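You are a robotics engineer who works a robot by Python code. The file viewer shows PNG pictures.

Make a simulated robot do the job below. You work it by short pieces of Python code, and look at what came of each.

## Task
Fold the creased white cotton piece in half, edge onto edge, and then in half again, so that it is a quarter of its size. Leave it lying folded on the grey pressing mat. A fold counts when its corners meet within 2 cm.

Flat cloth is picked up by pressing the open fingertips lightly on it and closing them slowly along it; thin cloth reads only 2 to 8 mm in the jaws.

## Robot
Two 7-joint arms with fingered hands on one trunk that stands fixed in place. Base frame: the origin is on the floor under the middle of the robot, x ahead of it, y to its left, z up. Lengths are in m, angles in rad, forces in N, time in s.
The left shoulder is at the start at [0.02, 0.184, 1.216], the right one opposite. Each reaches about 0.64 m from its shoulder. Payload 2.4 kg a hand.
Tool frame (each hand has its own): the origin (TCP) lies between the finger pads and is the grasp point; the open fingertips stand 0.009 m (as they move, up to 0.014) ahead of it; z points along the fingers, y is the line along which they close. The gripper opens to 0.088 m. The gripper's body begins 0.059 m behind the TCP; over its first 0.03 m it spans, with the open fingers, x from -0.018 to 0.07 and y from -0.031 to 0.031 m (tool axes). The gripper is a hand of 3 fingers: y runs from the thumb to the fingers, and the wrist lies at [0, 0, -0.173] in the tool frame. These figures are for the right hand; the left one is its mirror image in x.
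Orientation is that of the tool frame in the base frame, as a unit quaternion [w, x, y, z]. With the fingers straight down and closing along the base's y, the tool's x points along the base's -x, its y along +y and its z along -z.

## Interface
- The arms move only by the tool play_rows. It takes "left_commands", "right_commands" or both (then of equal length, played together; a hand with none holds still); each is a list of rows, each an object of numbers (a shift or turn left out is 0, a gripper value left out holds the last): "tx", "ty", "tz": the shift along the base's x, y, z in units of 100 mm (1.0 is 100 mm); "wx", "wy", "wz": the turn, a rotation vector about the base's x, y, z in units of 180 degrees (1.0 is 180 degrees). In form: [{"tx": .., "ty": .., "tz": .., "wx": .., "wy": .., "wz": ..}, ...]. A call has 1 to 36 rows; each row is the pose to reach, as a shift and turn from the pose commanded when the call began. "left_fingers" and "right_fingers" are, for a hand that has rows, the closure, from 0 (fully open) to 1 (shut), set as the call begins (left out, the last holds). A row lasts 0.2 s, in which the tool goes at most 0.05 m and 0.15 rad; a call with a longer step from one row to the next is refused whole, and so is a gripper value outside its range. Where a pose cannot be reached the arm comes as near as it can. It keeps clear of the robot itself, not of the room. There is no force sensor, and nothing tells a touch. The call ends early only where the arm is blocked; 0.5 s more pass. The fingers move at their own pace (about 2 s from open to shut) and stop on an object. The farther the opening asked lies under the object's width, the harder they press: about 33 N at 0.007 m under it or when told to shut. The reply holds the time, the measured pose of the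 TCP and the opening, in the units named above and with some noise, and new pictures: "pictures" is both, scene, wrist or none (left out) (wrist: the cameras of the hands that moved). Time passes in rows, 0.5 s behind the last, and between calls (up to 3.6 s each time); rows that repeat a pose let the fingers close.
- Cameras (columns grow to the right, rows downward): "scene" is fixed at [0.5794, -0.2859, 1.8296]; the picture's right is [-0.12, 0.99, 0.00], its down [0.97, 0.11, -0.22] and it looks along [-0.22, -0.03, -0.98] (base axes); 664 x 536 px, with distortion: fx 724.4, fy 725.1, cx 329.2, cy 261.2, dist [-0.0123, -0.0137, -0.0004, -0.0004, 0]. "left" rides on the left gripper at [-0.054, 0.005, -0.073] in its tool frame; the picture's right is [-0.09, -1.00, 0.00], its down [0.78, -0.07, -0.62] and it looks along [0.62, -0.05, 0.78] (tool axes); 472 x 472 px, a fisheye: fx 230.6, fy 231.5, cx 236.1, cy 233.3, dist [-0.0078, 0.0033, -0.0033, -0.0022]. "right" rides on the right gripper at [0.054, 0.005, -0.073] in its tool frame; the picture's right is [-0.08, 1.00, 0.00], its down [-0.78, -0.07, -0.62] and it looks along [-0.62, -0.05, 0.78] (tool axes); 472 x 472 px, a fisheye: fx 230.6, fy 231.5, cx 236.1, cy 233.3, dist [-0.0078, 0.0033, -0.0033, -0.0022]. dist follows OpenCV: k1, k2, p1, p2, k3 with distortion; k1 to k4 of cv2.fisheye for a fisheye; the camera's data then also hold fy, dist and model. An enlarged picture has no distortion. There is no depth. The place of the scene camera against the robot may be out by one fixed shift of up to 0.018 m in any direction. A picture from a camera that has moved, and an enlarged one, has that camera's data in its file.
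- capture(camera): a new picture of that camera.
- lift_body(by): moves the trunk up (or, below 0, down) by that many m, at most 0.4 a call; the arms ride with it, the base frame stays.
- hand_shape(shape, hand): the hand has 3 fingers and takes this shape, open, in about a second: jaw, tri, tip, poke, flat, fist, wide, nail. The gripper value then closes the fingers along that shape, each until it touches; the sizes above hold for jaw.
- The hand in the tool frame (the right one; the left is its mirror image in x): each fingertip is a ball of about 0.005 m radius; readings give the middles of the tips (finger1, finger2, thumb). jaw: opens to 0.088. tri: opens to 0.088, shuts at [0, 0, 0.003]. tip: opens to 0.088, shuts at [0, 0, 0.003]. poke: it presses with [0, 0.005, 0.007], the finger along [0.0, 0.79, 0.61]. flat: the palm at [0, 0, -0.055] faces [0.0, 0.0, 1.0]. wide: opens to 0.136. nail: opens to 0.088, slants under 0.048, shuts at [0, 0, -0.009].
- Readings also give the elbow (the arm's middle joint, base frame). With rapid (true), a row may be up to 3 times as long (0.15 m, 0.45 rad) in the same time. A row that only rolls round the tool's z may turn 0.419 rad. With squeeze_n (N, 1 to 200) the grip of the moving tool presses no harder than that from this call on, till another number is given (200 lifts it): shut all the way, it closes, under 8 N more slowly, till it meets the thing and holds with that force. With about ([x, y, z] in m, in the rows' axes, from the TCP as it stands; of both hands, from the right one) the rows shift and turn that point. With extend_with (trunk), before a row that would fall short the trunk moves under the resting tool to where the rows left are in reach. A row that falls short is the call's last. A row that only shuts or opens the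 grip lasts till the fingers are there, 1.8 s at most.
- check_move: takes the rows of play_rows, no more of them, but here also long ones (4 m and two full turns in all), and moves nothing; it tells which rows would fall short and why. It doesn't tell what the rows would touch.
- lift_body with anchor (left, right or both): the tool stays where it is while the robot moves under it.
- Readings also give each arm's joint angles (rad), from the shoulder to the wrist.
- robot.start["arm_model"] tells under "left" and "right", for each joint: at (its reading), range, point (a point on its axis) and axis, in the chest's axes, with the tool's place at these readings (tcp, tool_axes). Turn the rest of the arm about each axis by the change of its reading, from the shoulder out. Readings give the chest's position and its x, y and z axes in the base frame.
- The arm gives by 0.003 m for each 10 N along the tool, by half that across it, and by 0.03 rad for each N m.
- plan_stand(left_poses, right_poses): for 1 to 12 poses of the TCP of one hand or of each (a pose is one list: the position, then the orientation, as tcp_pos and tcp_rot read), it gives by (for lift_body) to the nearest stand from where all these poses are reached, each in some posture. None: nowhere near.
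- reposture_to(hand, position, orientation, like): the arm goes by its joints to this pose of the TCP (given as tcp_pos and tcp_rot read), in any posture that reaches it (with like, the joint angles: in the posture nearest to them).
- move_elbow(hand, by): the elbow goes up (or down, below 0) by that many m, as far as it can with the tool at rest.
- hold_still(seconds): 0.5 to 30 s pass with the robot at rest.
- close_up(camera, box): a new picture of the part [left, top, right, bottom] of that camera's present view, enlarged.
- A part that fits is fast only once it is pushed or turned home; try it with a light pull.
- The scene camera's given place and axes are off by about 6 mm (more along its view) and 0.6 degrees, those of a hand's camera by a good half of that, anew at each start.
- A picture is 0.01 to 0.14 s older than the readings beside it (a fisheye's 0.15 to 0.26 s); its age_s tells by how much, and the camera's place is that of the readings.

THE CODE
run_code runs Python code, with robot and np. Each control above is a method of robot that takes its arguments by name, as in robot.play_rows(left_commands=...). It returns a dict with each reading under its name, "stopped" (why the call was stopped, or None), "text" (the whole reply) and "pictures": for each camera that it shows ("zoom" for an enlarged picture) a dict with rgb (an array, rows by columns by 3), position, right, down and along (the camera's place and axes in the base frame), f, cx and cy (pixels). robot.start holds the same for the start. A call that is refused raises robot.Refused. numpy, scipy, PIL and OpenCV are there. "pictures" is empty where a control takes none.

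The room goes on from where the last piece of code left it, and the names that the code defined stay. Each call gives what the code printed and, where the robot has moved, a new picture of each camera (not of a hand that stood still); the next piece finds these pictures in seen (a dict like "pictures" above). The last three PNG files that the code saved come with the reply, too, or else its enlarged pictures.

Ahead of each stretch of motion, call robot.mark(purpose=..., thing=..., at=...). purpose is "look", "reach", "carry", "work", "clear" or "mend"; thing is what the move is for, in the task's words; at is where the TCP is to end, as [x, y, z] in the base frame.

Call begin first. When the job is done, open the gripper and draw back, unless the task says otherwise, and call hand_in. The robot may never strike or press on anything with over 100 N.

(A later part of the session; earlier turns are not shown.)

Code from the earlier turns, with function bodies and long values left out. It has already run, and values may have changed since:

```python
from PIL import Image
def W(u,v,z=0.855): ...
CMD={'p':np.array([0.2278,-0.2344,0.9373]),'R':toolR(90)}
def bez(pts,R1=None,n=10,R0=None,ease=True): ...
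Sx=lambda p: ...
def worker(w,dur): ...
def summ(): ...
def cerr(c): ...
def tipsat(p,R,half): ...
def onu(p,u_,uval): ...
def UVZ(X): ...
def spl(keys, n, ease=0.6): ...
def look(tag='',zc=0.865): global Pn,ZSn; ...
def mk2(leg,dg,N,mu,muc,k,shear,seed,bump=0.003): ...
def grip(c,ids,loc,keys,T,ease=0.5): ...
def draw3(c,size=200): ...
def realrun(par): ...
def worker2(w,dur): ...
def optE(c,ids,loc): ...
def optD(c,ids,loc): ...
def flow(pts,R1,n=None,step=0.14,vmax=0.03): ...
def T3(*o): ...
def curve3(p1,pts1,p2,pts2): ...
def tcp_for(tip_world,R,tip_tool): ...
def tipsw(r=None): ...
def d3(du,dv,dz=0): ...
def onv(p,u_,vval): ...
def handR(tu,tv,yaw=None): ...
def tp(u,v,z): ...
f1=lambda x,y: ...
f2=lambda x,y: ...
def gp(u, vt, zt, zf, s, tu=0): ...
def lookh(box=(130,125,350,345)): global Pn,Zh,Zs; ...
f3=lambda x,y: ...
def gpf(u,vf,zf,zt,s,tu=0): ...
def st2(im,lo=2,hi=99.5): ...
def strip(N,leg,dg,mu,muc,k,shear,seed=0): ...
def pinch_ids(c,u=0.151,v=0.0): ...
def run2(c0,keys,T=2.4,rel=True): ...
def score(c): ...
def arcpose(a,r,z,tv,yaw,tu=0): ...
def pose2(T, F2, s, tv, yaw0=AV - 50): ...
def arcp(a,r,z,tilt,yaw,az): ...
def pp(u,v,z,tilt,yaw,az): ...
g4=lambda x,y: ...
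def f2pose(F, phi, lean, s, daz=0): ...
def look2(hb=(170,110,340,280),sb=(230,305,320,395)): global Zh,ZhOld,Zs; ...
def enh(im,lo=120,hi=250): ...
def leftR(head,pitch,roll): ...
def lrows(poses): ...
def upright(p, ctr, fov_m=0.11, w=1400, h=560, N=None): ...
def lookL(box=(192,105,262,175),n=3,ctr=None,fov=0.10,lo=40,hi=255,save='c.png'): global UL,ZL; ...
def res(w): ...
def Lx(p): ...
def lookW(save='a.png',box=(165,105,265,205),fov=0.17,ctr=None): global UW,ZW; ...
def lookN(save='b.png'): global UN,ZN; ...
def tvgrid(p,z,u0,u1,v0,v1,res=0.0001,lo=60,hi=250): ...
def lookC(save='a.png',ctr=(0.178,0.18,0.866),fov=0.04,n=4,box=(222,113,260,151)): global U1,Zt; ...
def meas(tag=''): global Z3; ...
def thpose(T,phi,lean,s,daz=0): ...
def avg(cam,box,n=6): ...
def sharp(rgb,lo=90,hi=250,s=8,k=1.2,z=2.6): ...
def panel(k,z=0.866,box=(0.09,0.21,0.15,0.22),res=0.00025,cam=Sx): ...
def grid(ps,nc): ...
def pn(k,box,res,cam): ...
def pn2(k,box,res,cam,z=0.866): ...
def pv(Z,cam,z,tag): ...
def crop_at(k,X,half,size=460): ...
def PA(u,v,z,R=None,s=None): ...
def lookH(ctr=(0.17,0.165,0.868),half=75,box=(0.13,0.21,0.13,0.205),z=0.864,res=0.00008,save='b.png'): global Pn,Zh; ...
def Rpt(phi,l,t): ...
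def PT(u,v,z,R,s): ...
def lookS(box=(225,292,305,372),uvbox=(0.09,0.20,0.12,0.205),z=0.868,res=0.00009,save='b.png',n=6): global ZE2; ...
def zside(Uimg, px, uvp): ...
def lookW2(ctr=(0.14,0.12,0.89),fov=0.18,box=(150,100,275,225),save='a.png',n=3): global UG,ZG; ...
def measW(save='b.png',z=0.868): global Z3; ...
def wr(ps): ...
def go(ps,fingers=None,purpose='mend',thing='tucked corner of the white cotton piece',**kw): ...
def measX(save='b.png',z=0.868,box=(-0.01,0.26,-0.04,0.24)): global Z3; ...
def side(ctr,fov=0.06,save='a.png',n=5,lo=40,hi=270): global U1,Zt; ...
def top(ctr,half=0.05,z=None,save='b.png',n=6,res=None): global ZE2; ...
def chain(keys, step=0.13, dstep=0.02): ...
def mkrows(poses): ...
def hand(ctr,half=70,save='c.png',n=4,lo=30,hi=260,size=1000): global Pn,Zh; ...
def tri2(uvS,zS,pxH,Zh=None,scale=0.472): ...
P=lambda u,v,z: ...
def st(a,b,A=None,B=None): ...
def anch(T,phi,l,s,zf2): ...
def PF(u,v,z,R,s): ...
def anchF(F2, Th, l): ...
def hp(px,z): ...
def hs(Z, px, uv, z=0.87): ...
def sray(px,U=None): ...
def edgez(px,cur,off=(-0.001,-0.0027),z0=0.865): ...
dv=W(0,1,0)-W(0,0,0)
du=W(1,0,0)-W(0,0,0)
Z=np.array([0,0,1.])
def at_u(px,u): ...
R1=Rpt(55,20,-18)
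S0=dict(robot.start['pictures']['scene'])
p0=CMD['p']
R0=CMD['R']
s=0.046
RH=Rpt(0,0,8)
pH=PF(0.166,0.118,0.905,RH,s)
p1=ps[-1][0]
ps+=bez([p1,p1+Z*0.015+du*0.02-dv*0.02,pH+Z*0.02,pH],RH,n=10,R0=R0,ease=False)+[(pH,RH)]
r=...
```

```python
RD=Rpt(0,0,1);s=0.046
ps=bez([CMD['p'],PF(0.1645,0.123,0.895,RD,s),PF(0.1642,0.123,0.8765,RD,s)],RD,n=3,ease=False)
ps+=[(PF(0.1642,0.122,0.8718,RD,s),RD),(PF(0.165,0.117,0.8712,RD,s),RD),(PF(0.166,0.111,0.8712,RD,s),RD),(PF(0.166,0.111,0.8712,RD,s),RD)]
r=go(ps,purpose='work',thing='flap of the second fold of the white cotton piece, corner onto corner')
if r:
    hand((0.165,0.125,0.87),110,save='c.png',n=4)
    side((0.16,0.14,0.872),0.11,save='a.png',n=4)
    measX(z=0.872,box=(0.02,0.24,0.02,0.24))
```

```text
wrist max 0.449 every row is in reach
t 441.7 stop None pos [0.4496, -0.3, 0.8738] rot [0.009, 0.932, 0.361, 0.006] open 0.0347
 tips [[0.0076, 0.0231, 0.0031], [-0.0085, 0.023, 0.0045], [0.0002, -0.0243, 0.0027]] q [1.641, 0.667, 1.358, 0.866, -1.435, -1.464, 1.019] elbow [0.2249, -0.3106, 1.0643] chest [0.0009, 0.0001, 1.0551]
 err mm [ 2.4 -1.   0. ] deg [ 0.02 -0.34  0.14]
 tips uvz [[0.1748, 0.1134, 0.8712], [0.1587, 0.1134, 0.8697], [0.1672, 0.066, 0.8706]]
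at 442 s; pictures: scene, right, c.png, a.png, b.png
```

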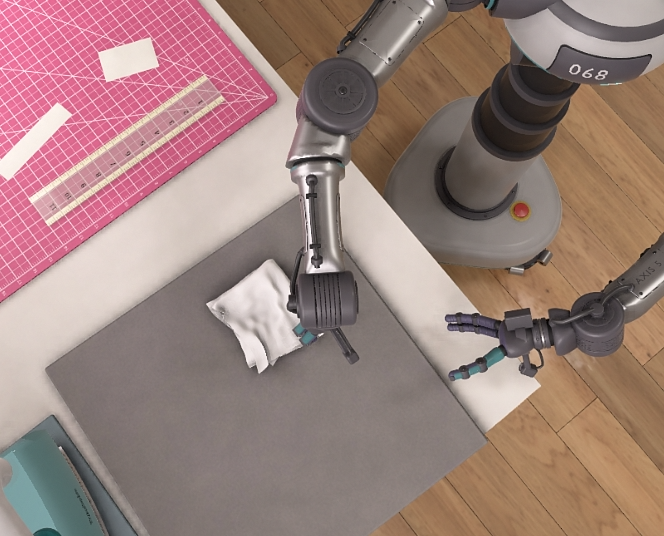

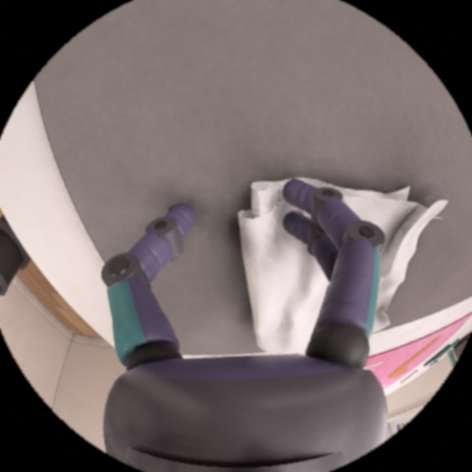

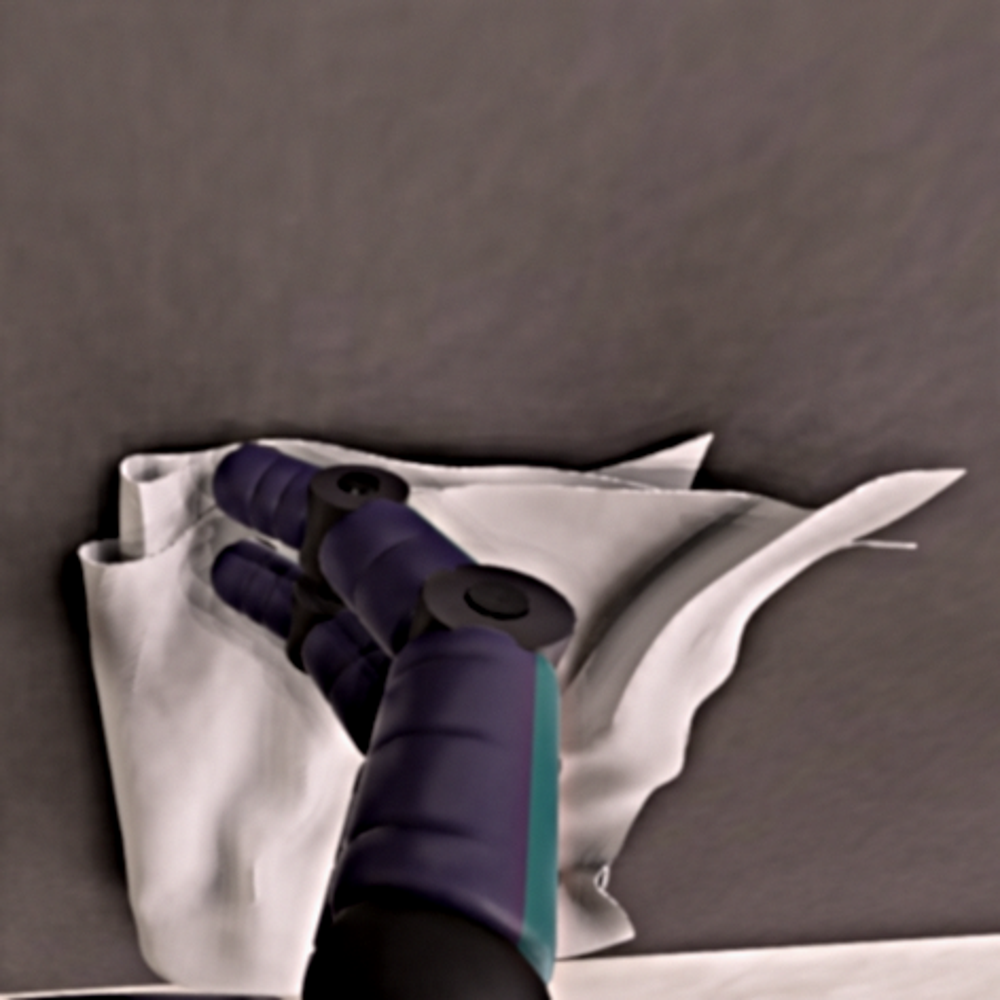

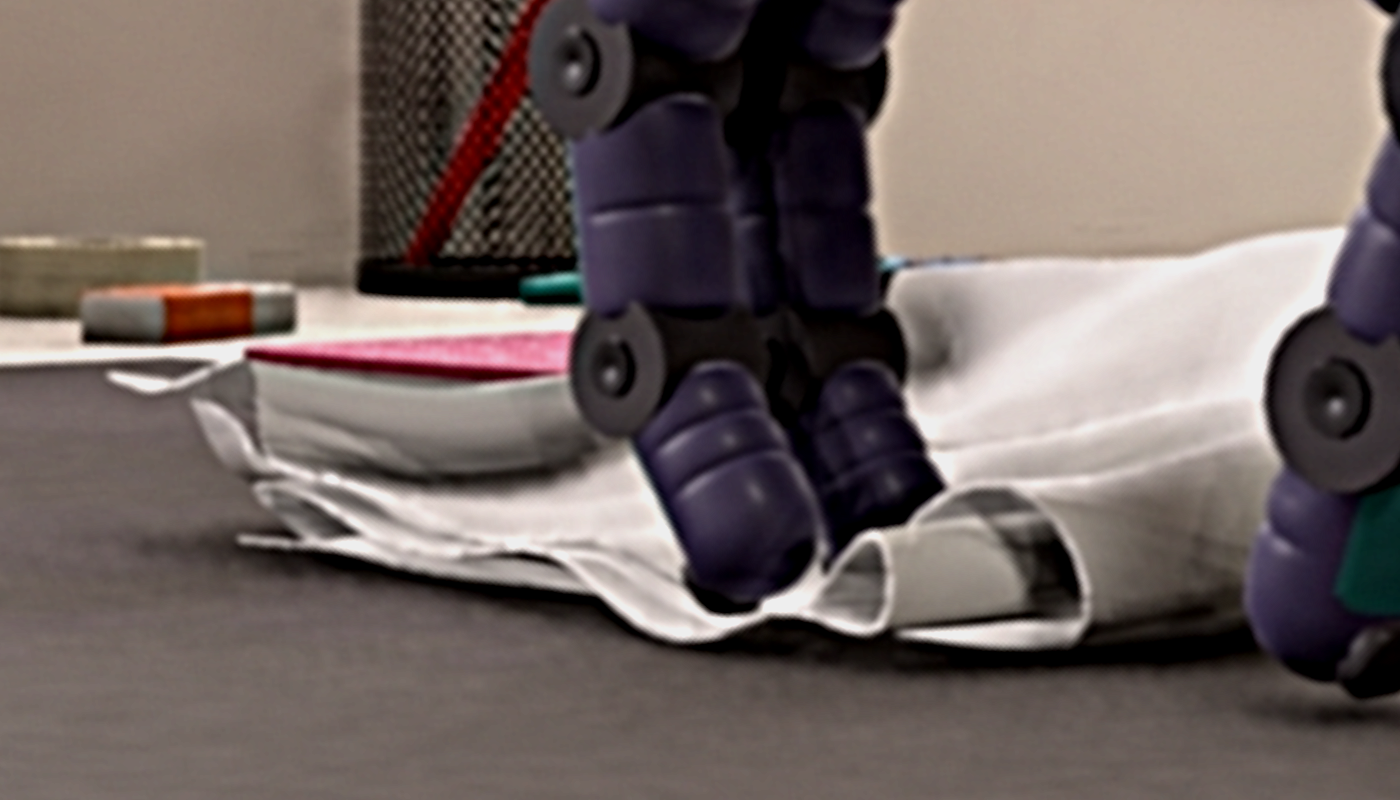

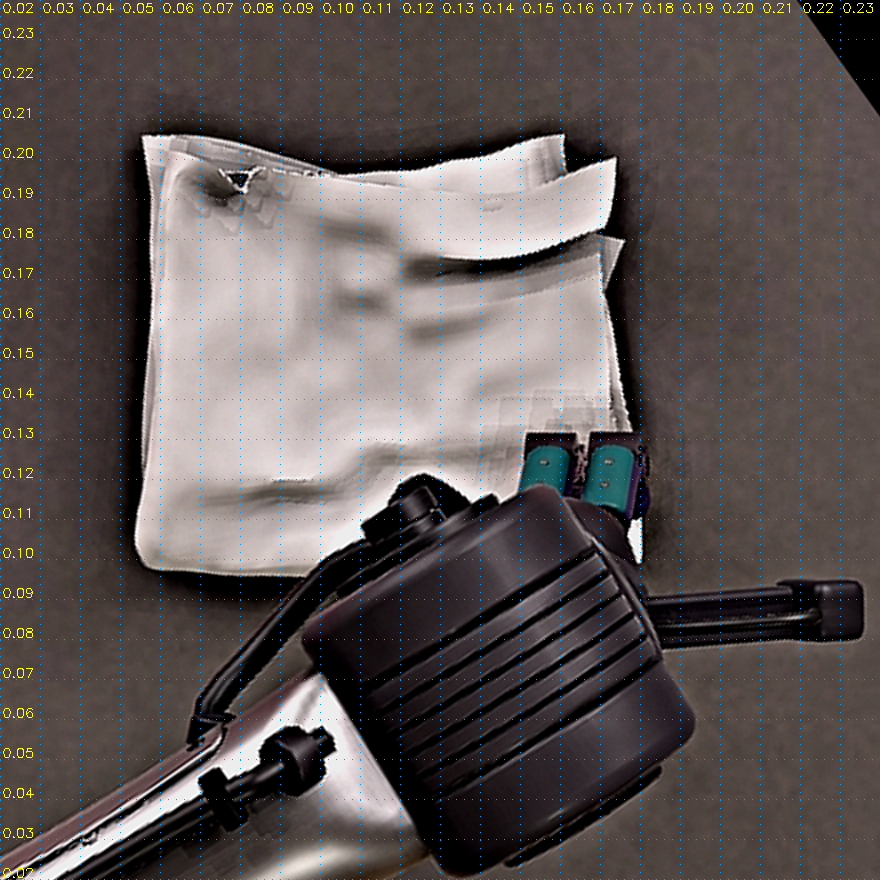

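```python
RD=Rpt(0,-6,1)
ps=[(PF(0.165,0.111,0.8707,RD,s),RD),(PF(0.1648,0.106,0.8705,RD,s),RD),(PF(0.1648,0.101,0.8705,RD,s),RD),(PF(0.1648,0.101,0.8705,RD,s),RD)]
r=go(ps,purpose='work',thing='flap of the second fold of the white cotton piece, corner onto corner')
if r:
    hand((0.165,0.115,0.87),110,save='c.png',n=4)
    side((0.16,0.14,0.872),0.12,save='a.png',n=4)
    measX(z=0.872,box=(0.02,0.24,0.02,0.24))
```

```text
wrist max 0.450 every row is in reach
t 442.6 stop None pos [0.4398, -0.2929, 0.8724] rot [0.028, 0.931, 0.362, -0.043] open 0.0347
 tips [[0.0076, 0.0231, 0.0031], [-0.0085, 0.023, 0.0045], [0.0002, -0.0243, 0.0027]] q [1.656, 0.614, 1.311, 0.859, -1.449, -1.538, 1.063] elbow [0.2311, -0.3005, 1.0643] chest [0.0008, 0.0001, 1.0551]
 err mm [-0.1 -0.7 -0.7] deg [ 0.01 -0.32  0.36]
 tips uvz [[0.172, 0.1015, 0.869], [0.1558, 0.1015, 0.8693], [0.1644, 0.0542, 0.8692]]
at 443 s; pictures: scene, right, c.png, a.png, b.png
```

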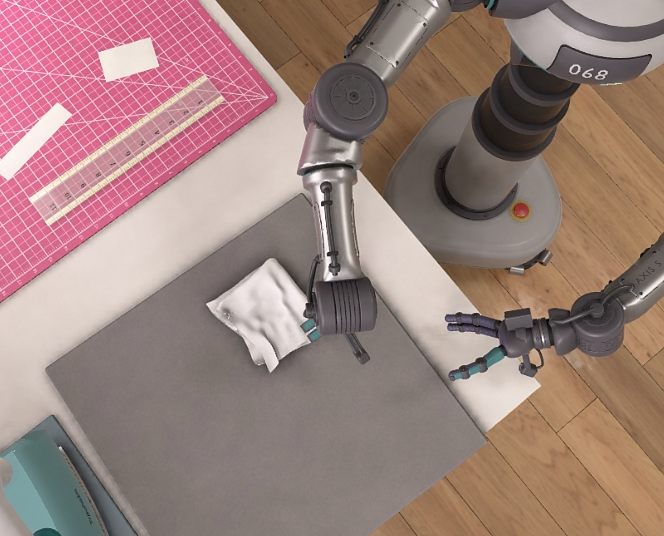

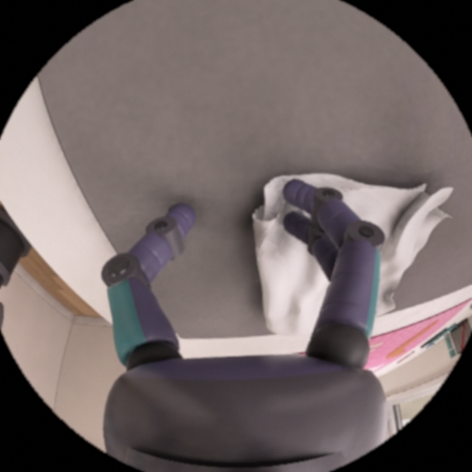

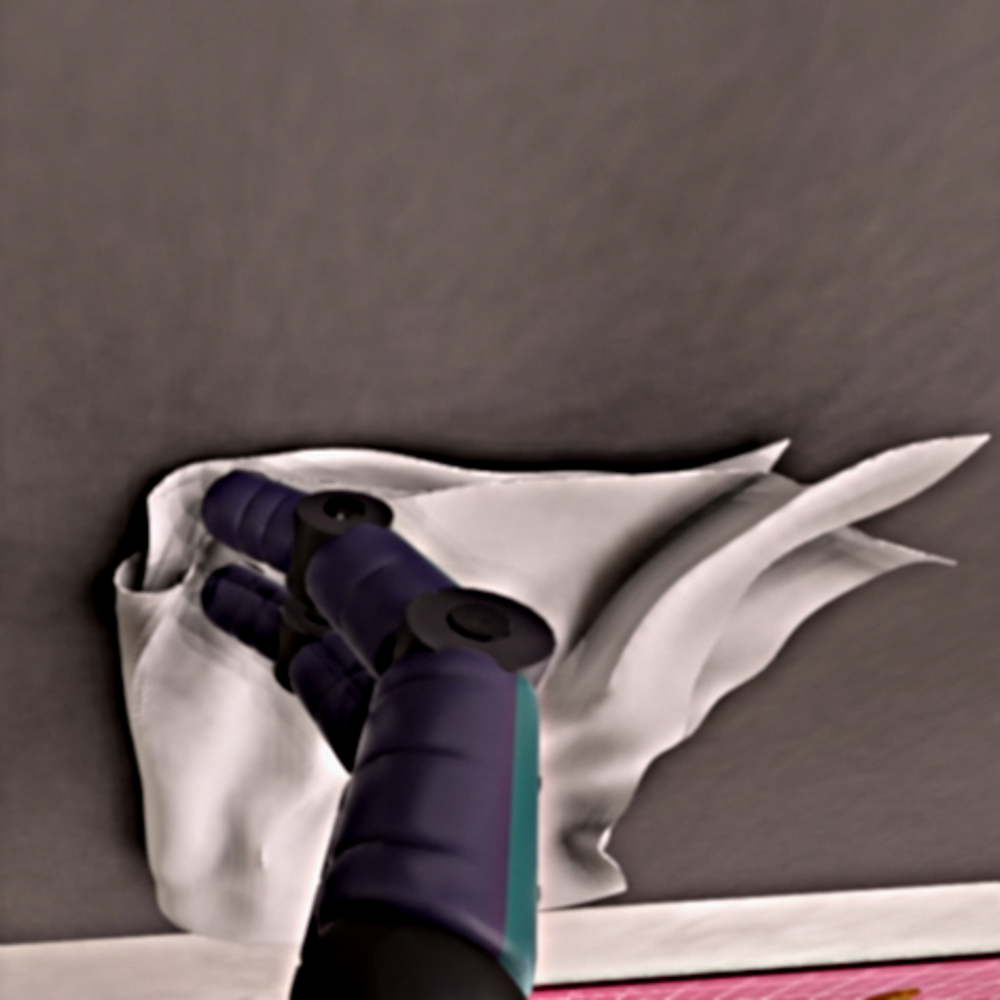

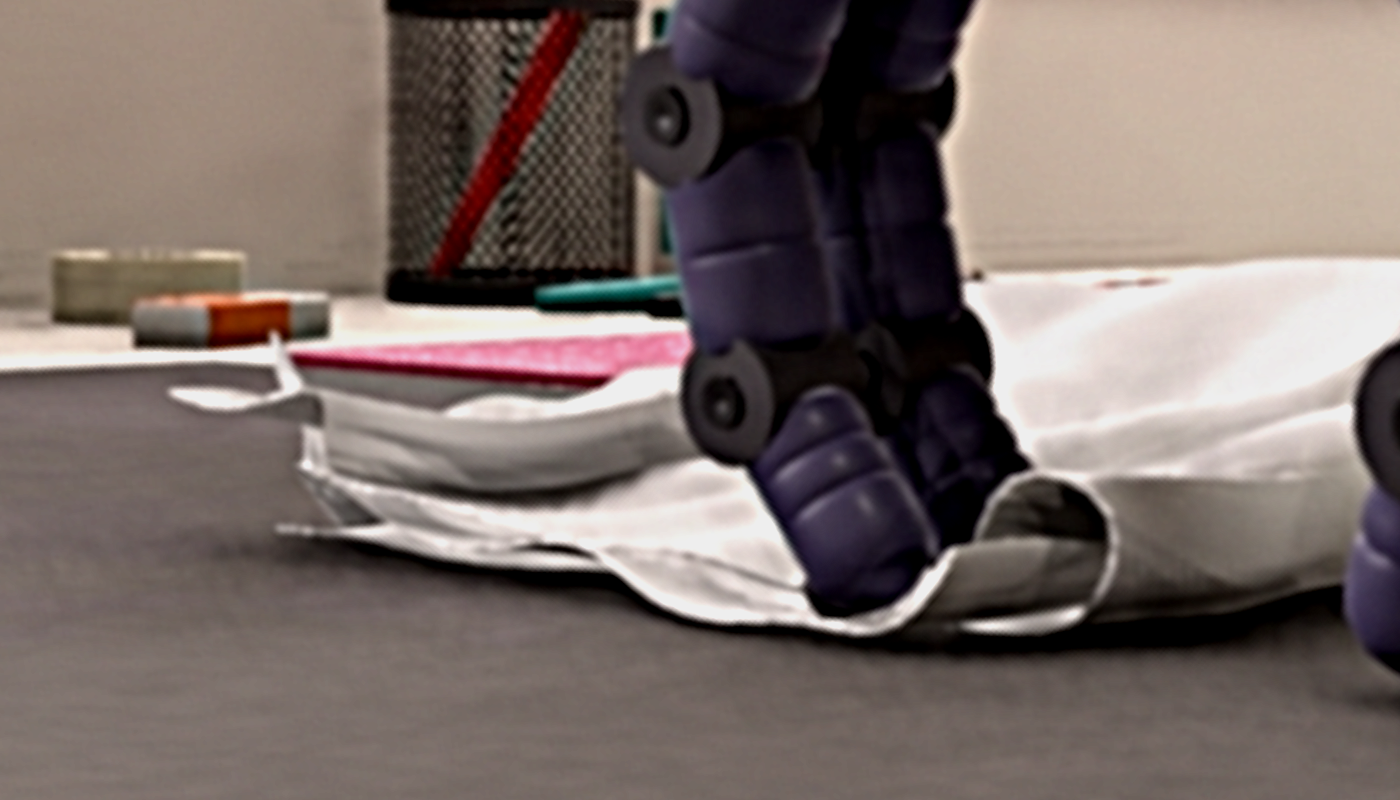

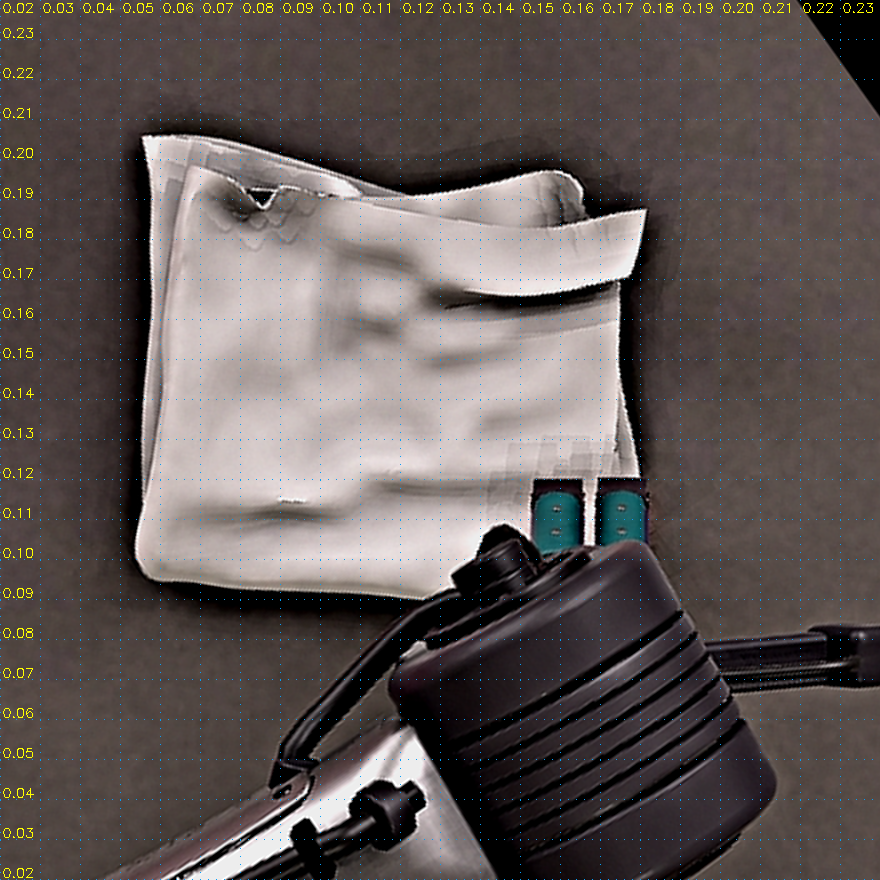

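```python
p0=CMD['p'];R0=CMD['R'];s=0.046
pS,RS,t=anch((0.150,0.149,0.8722),66,12,s,0.8735);print(t,UVZ(tipsat(pS,RS,s/2)).round(4))
ps=[(p0+Z*0.008+dv*0.002,R0),(p0+Z*0.022+dv*0.004,R0)]
p1=ps[-1][0]
ps+=bez([p1,p1+Z*0.02+dv*0.01,pS+Z*0.045,pS+Z*0.018],RS,n=9,R0=R0,ease=False)+[(pS+Z*0.007,RS),(pS,RS),(pS,RS)]
r=go(ps,purpose='reach',thing='top layer of the second fold of the white cotton piece')
if r:
    hand((0.125,0.17,0.872),150,save='c.png',n=4)
    side((0.16,0.15,0.872),0.12,save='a.png',n=4)
    measX(z=0.872,box=(0.02,0.24,0.02,0.24))
```

```text
3.689216669250397 [[0.1113 0.1748 0.8768]
 [0.1048 0.1606 0.8735]
 [0.15   0.149  0.8722]]
wrist max 0.454 every row is in reach
t 445.9 stop None pos [0.4685, -0.3743, 0.877] rot [0.052, 0.974, -0.2, 0.095] open 0.0347
 tips [[0.0076, 0.0231, 0.0031], [-0.0085, 0.023, 0.0045], [0.0002, -0.0243, 0.0027]] q [1.655, 0.695, 1.272, 0.682, -1.48, -1.3, 1.97] elbow [0.2198, -0.319, 1.0598] chest [0.0008, 0.0001, 1.0549]
 err mm [1.8 1.3 0.4] deg [0.1  0.07 0.2 ]
 tips uvz [[0.1134, 0.1748, 0.877], [0.1069, 0.1608, 0.8723], [0.1535, 0.1488, 0.8729]]
at 446 s; pictures: scene, right, c.png, a.png, b.png
```

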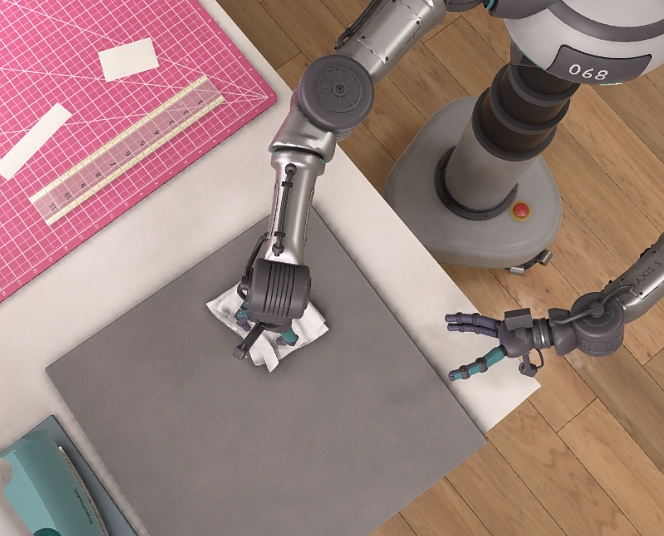

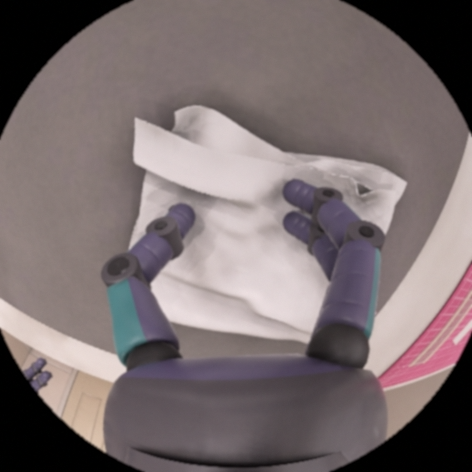

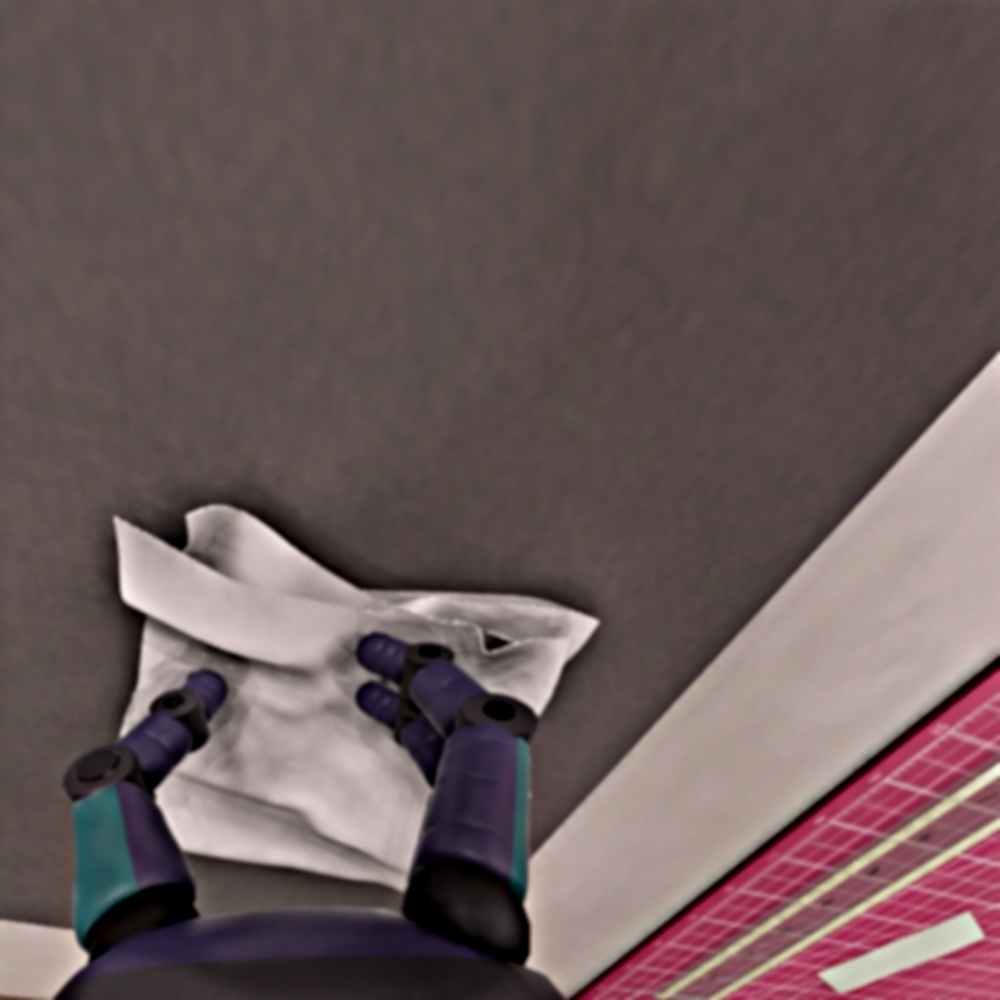

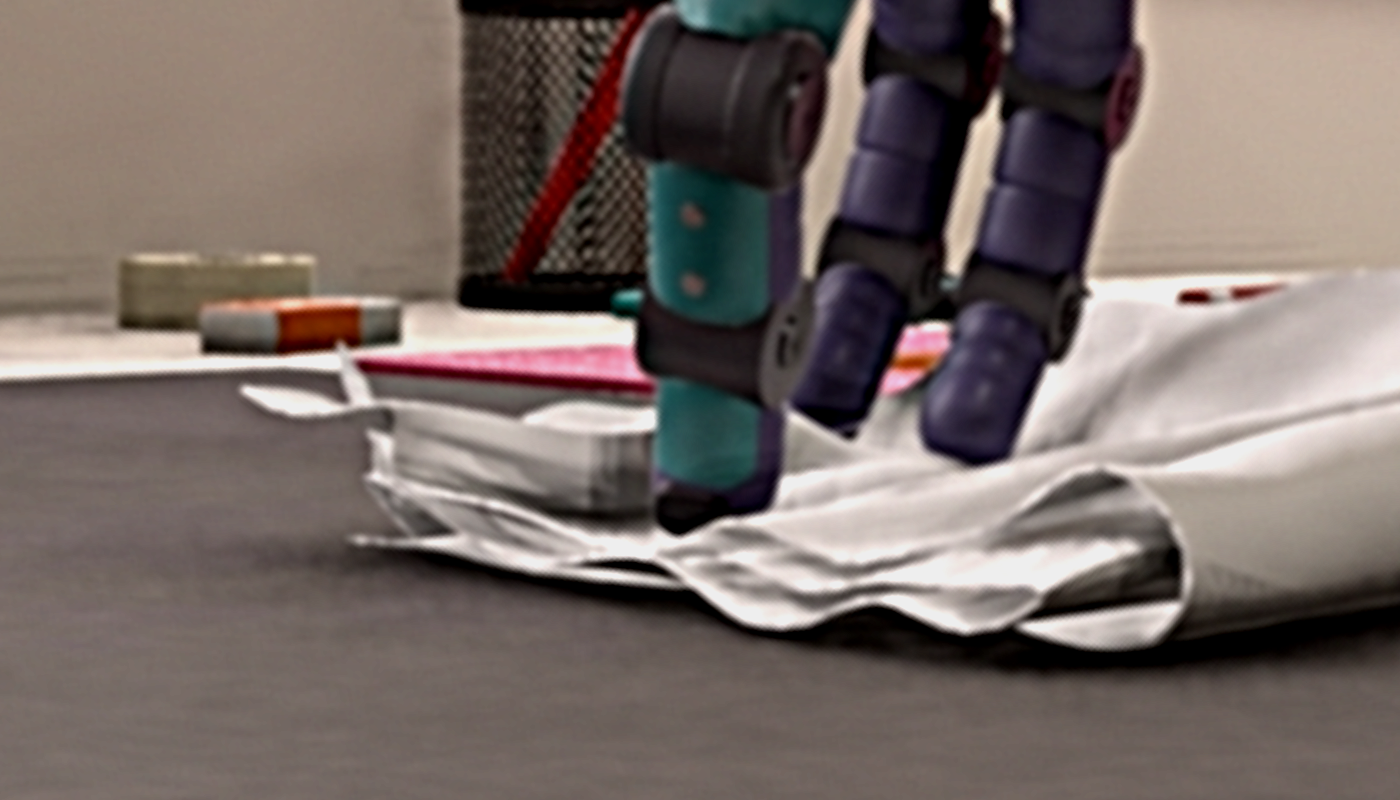

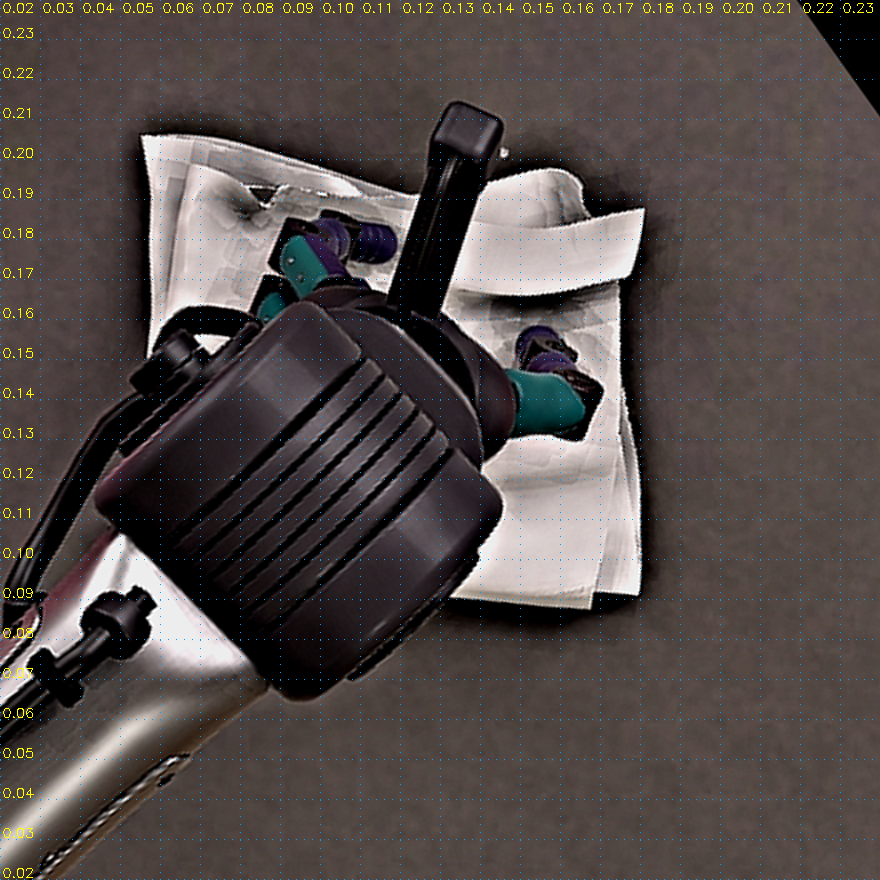

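```python
ps=[]
for T,zf in [((0.149,0.149,0.8702),0.8715),((0.146,0.149,0.8698),0.871),((0.1425,0.149,0.8696),0.871),((0.1425,0.149,0.868),0.872)]:
    p,R,t=anch(T,66,12,s,zf);ps.append((p,R))
r=go(ps,purpose='work',thing='top layer of the second fold of the white cotton piece, corner onto corner')
measX(save='c.png',z=0.872,box=(0.02,0.24,0.02,0.24))
ps=[]
for s_,phi,l,zf in [(0.055,65,12,0.873),(0.064,64,11,0.873),(0.073,63,10,0.8725),(0.081,62,9,0.8715),(0.085,61,8,0.8698),(0.085,61,8,0.8688),(0.085,61,8,0.8688)]:
    p,R,t=anch((0.1425,0.149,0.8678),phi,l,s_,zf);ps.append((p,R))
print(UVZ(tipsat(p,R,s_/2)).round(4))
r=go(ps,fingers=1-(0.085-0.011)/0.088,purpose='work',thing='second fold of the white cotton piece, smoothing it flat')
if r:
    side((0.16,0.15,0.872),0.14,save='a.png',n=4)
    measX(z=0.872,box=(0.02,0.24,0.02,0.24))
```

```text
wrist max 0.450 every row is in reach
t 447.1 stop None pos [0.4623, -0.3796, 0.8752] rot [0.08, 0.973, -0.198, 0.091] open 0.0363
 tips [[0.0076, 0.0231, 0.0031], [-0.0085, 0.023, 0.0045], [0.0, -0.0239, 0.0023]] q [1.67, 0.714, 1.232, 0.75, -1.518, -1.302, 2.018] elbow [0.2158, -0.3232, 1.0657] chest [0.0007, 0.0002, 1.0549]
 err mm [1.1 0.7 1.5] deg [ 0.12 -0.19  0.08]
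 tips uvz [[0.1052, 0.1745, 0.8765], [0.0985, 0.1606, 0.8718], [0.1446, 0.1486, 0.8701]]
[[0.072  0.1971 0.871 ]
 [0.0643 0.1833 0.8688]
 [0.1425 0.149  0.8678]]
wrist max 0.463 every row is in reach
t 449.0 stop None pos [0.4566, -0.399, 0.8729] rot [0.024, 0.984, -0.162, 0.066] open 0.0745
 tips [[0.0076, 0.0422, 0.0039], [-0.0081, 0.0423, 0.0029], [0.0004, -0.0444, 0.0029]] q [1.587, 0.59, 1.316, 0.291, -1.36, -1.375, 1.592] elbow [0.2333, -0.2962, 1.0497] chest [0.0008, 0.0003, 1.0549]
 err mm [-0.2  1.1  1.1] deg [-0.03  0.09 -0.01]
 tips uvz [[0.0727, 0.1958, 0.8712], [0.065, 0.1822, 0.87], [0.1449, 0.1475, 0.8689]]
at 449 s; pictures: scene, right, c.png, a.png, b.png
```

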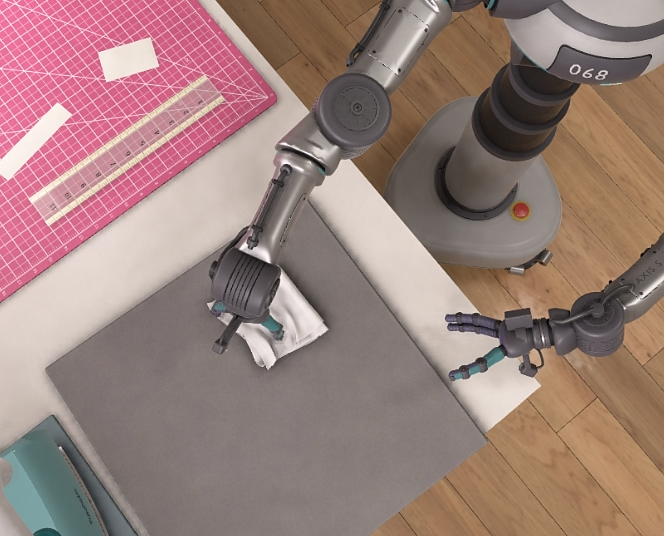

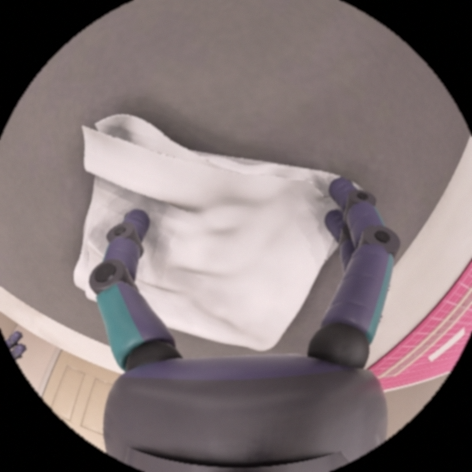

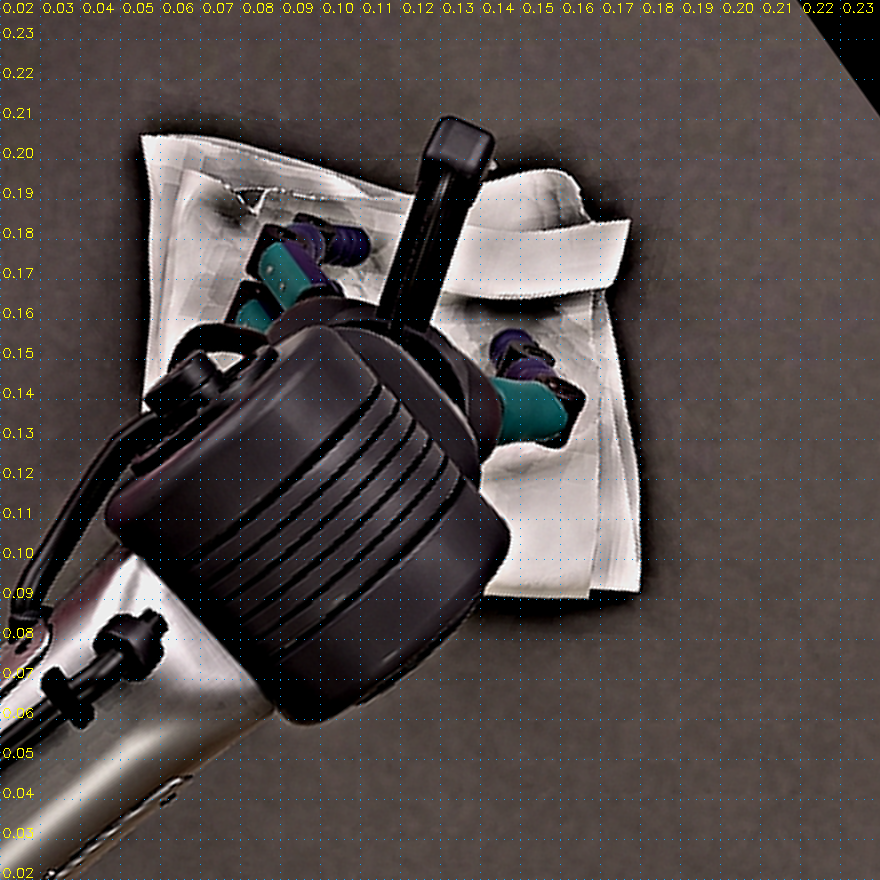

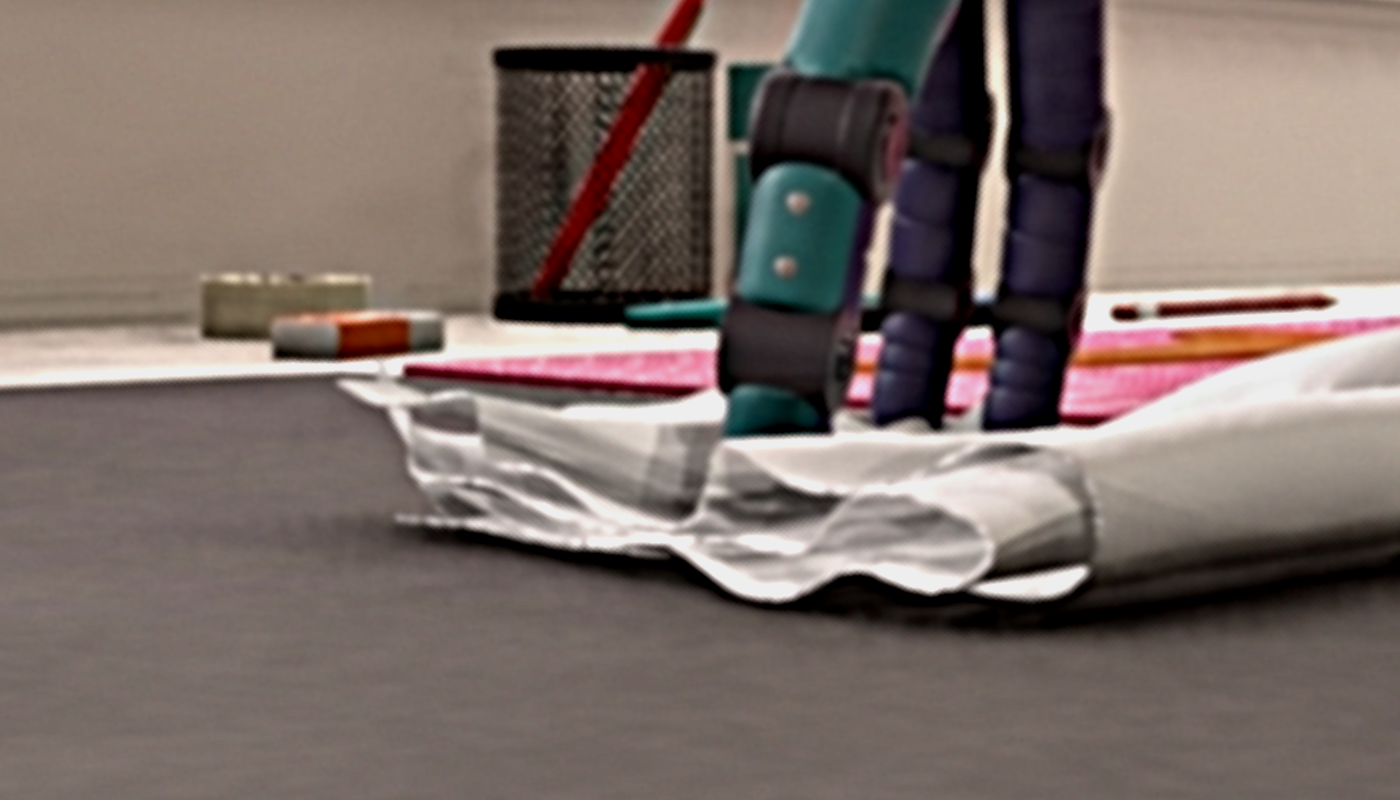

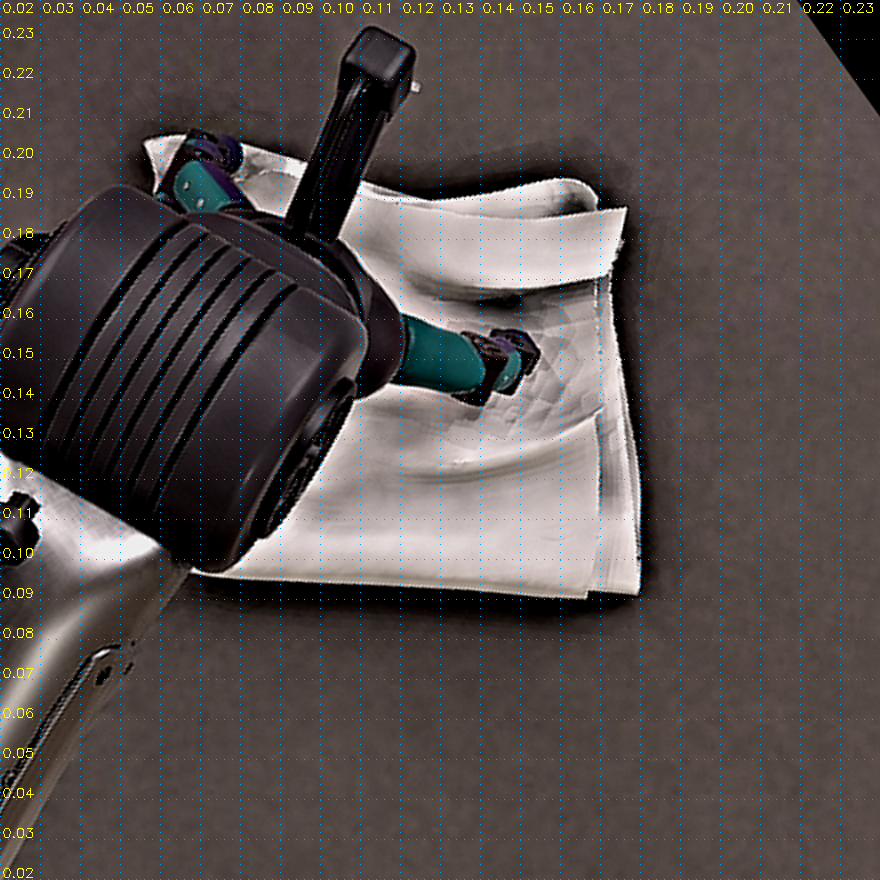

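```python
Pn=robot.capture(camera='right')['pictures']['right']
Zh=avg('right',[60,95,160,195],6);Image.fromarray(sharp(Zh['rgb'],30,260,6,0.8,1)).resize((1000,1000),Image.BICUBIC).save('c.png');ZhA=Zh
side((0.168,0.18,0.868),0.05,save='a.png',n=8)
top((0.16,0.178,0.875),0.025,save='b.png')
```

```text
at 449 s; pictures: c.png, a.png, b.png
```

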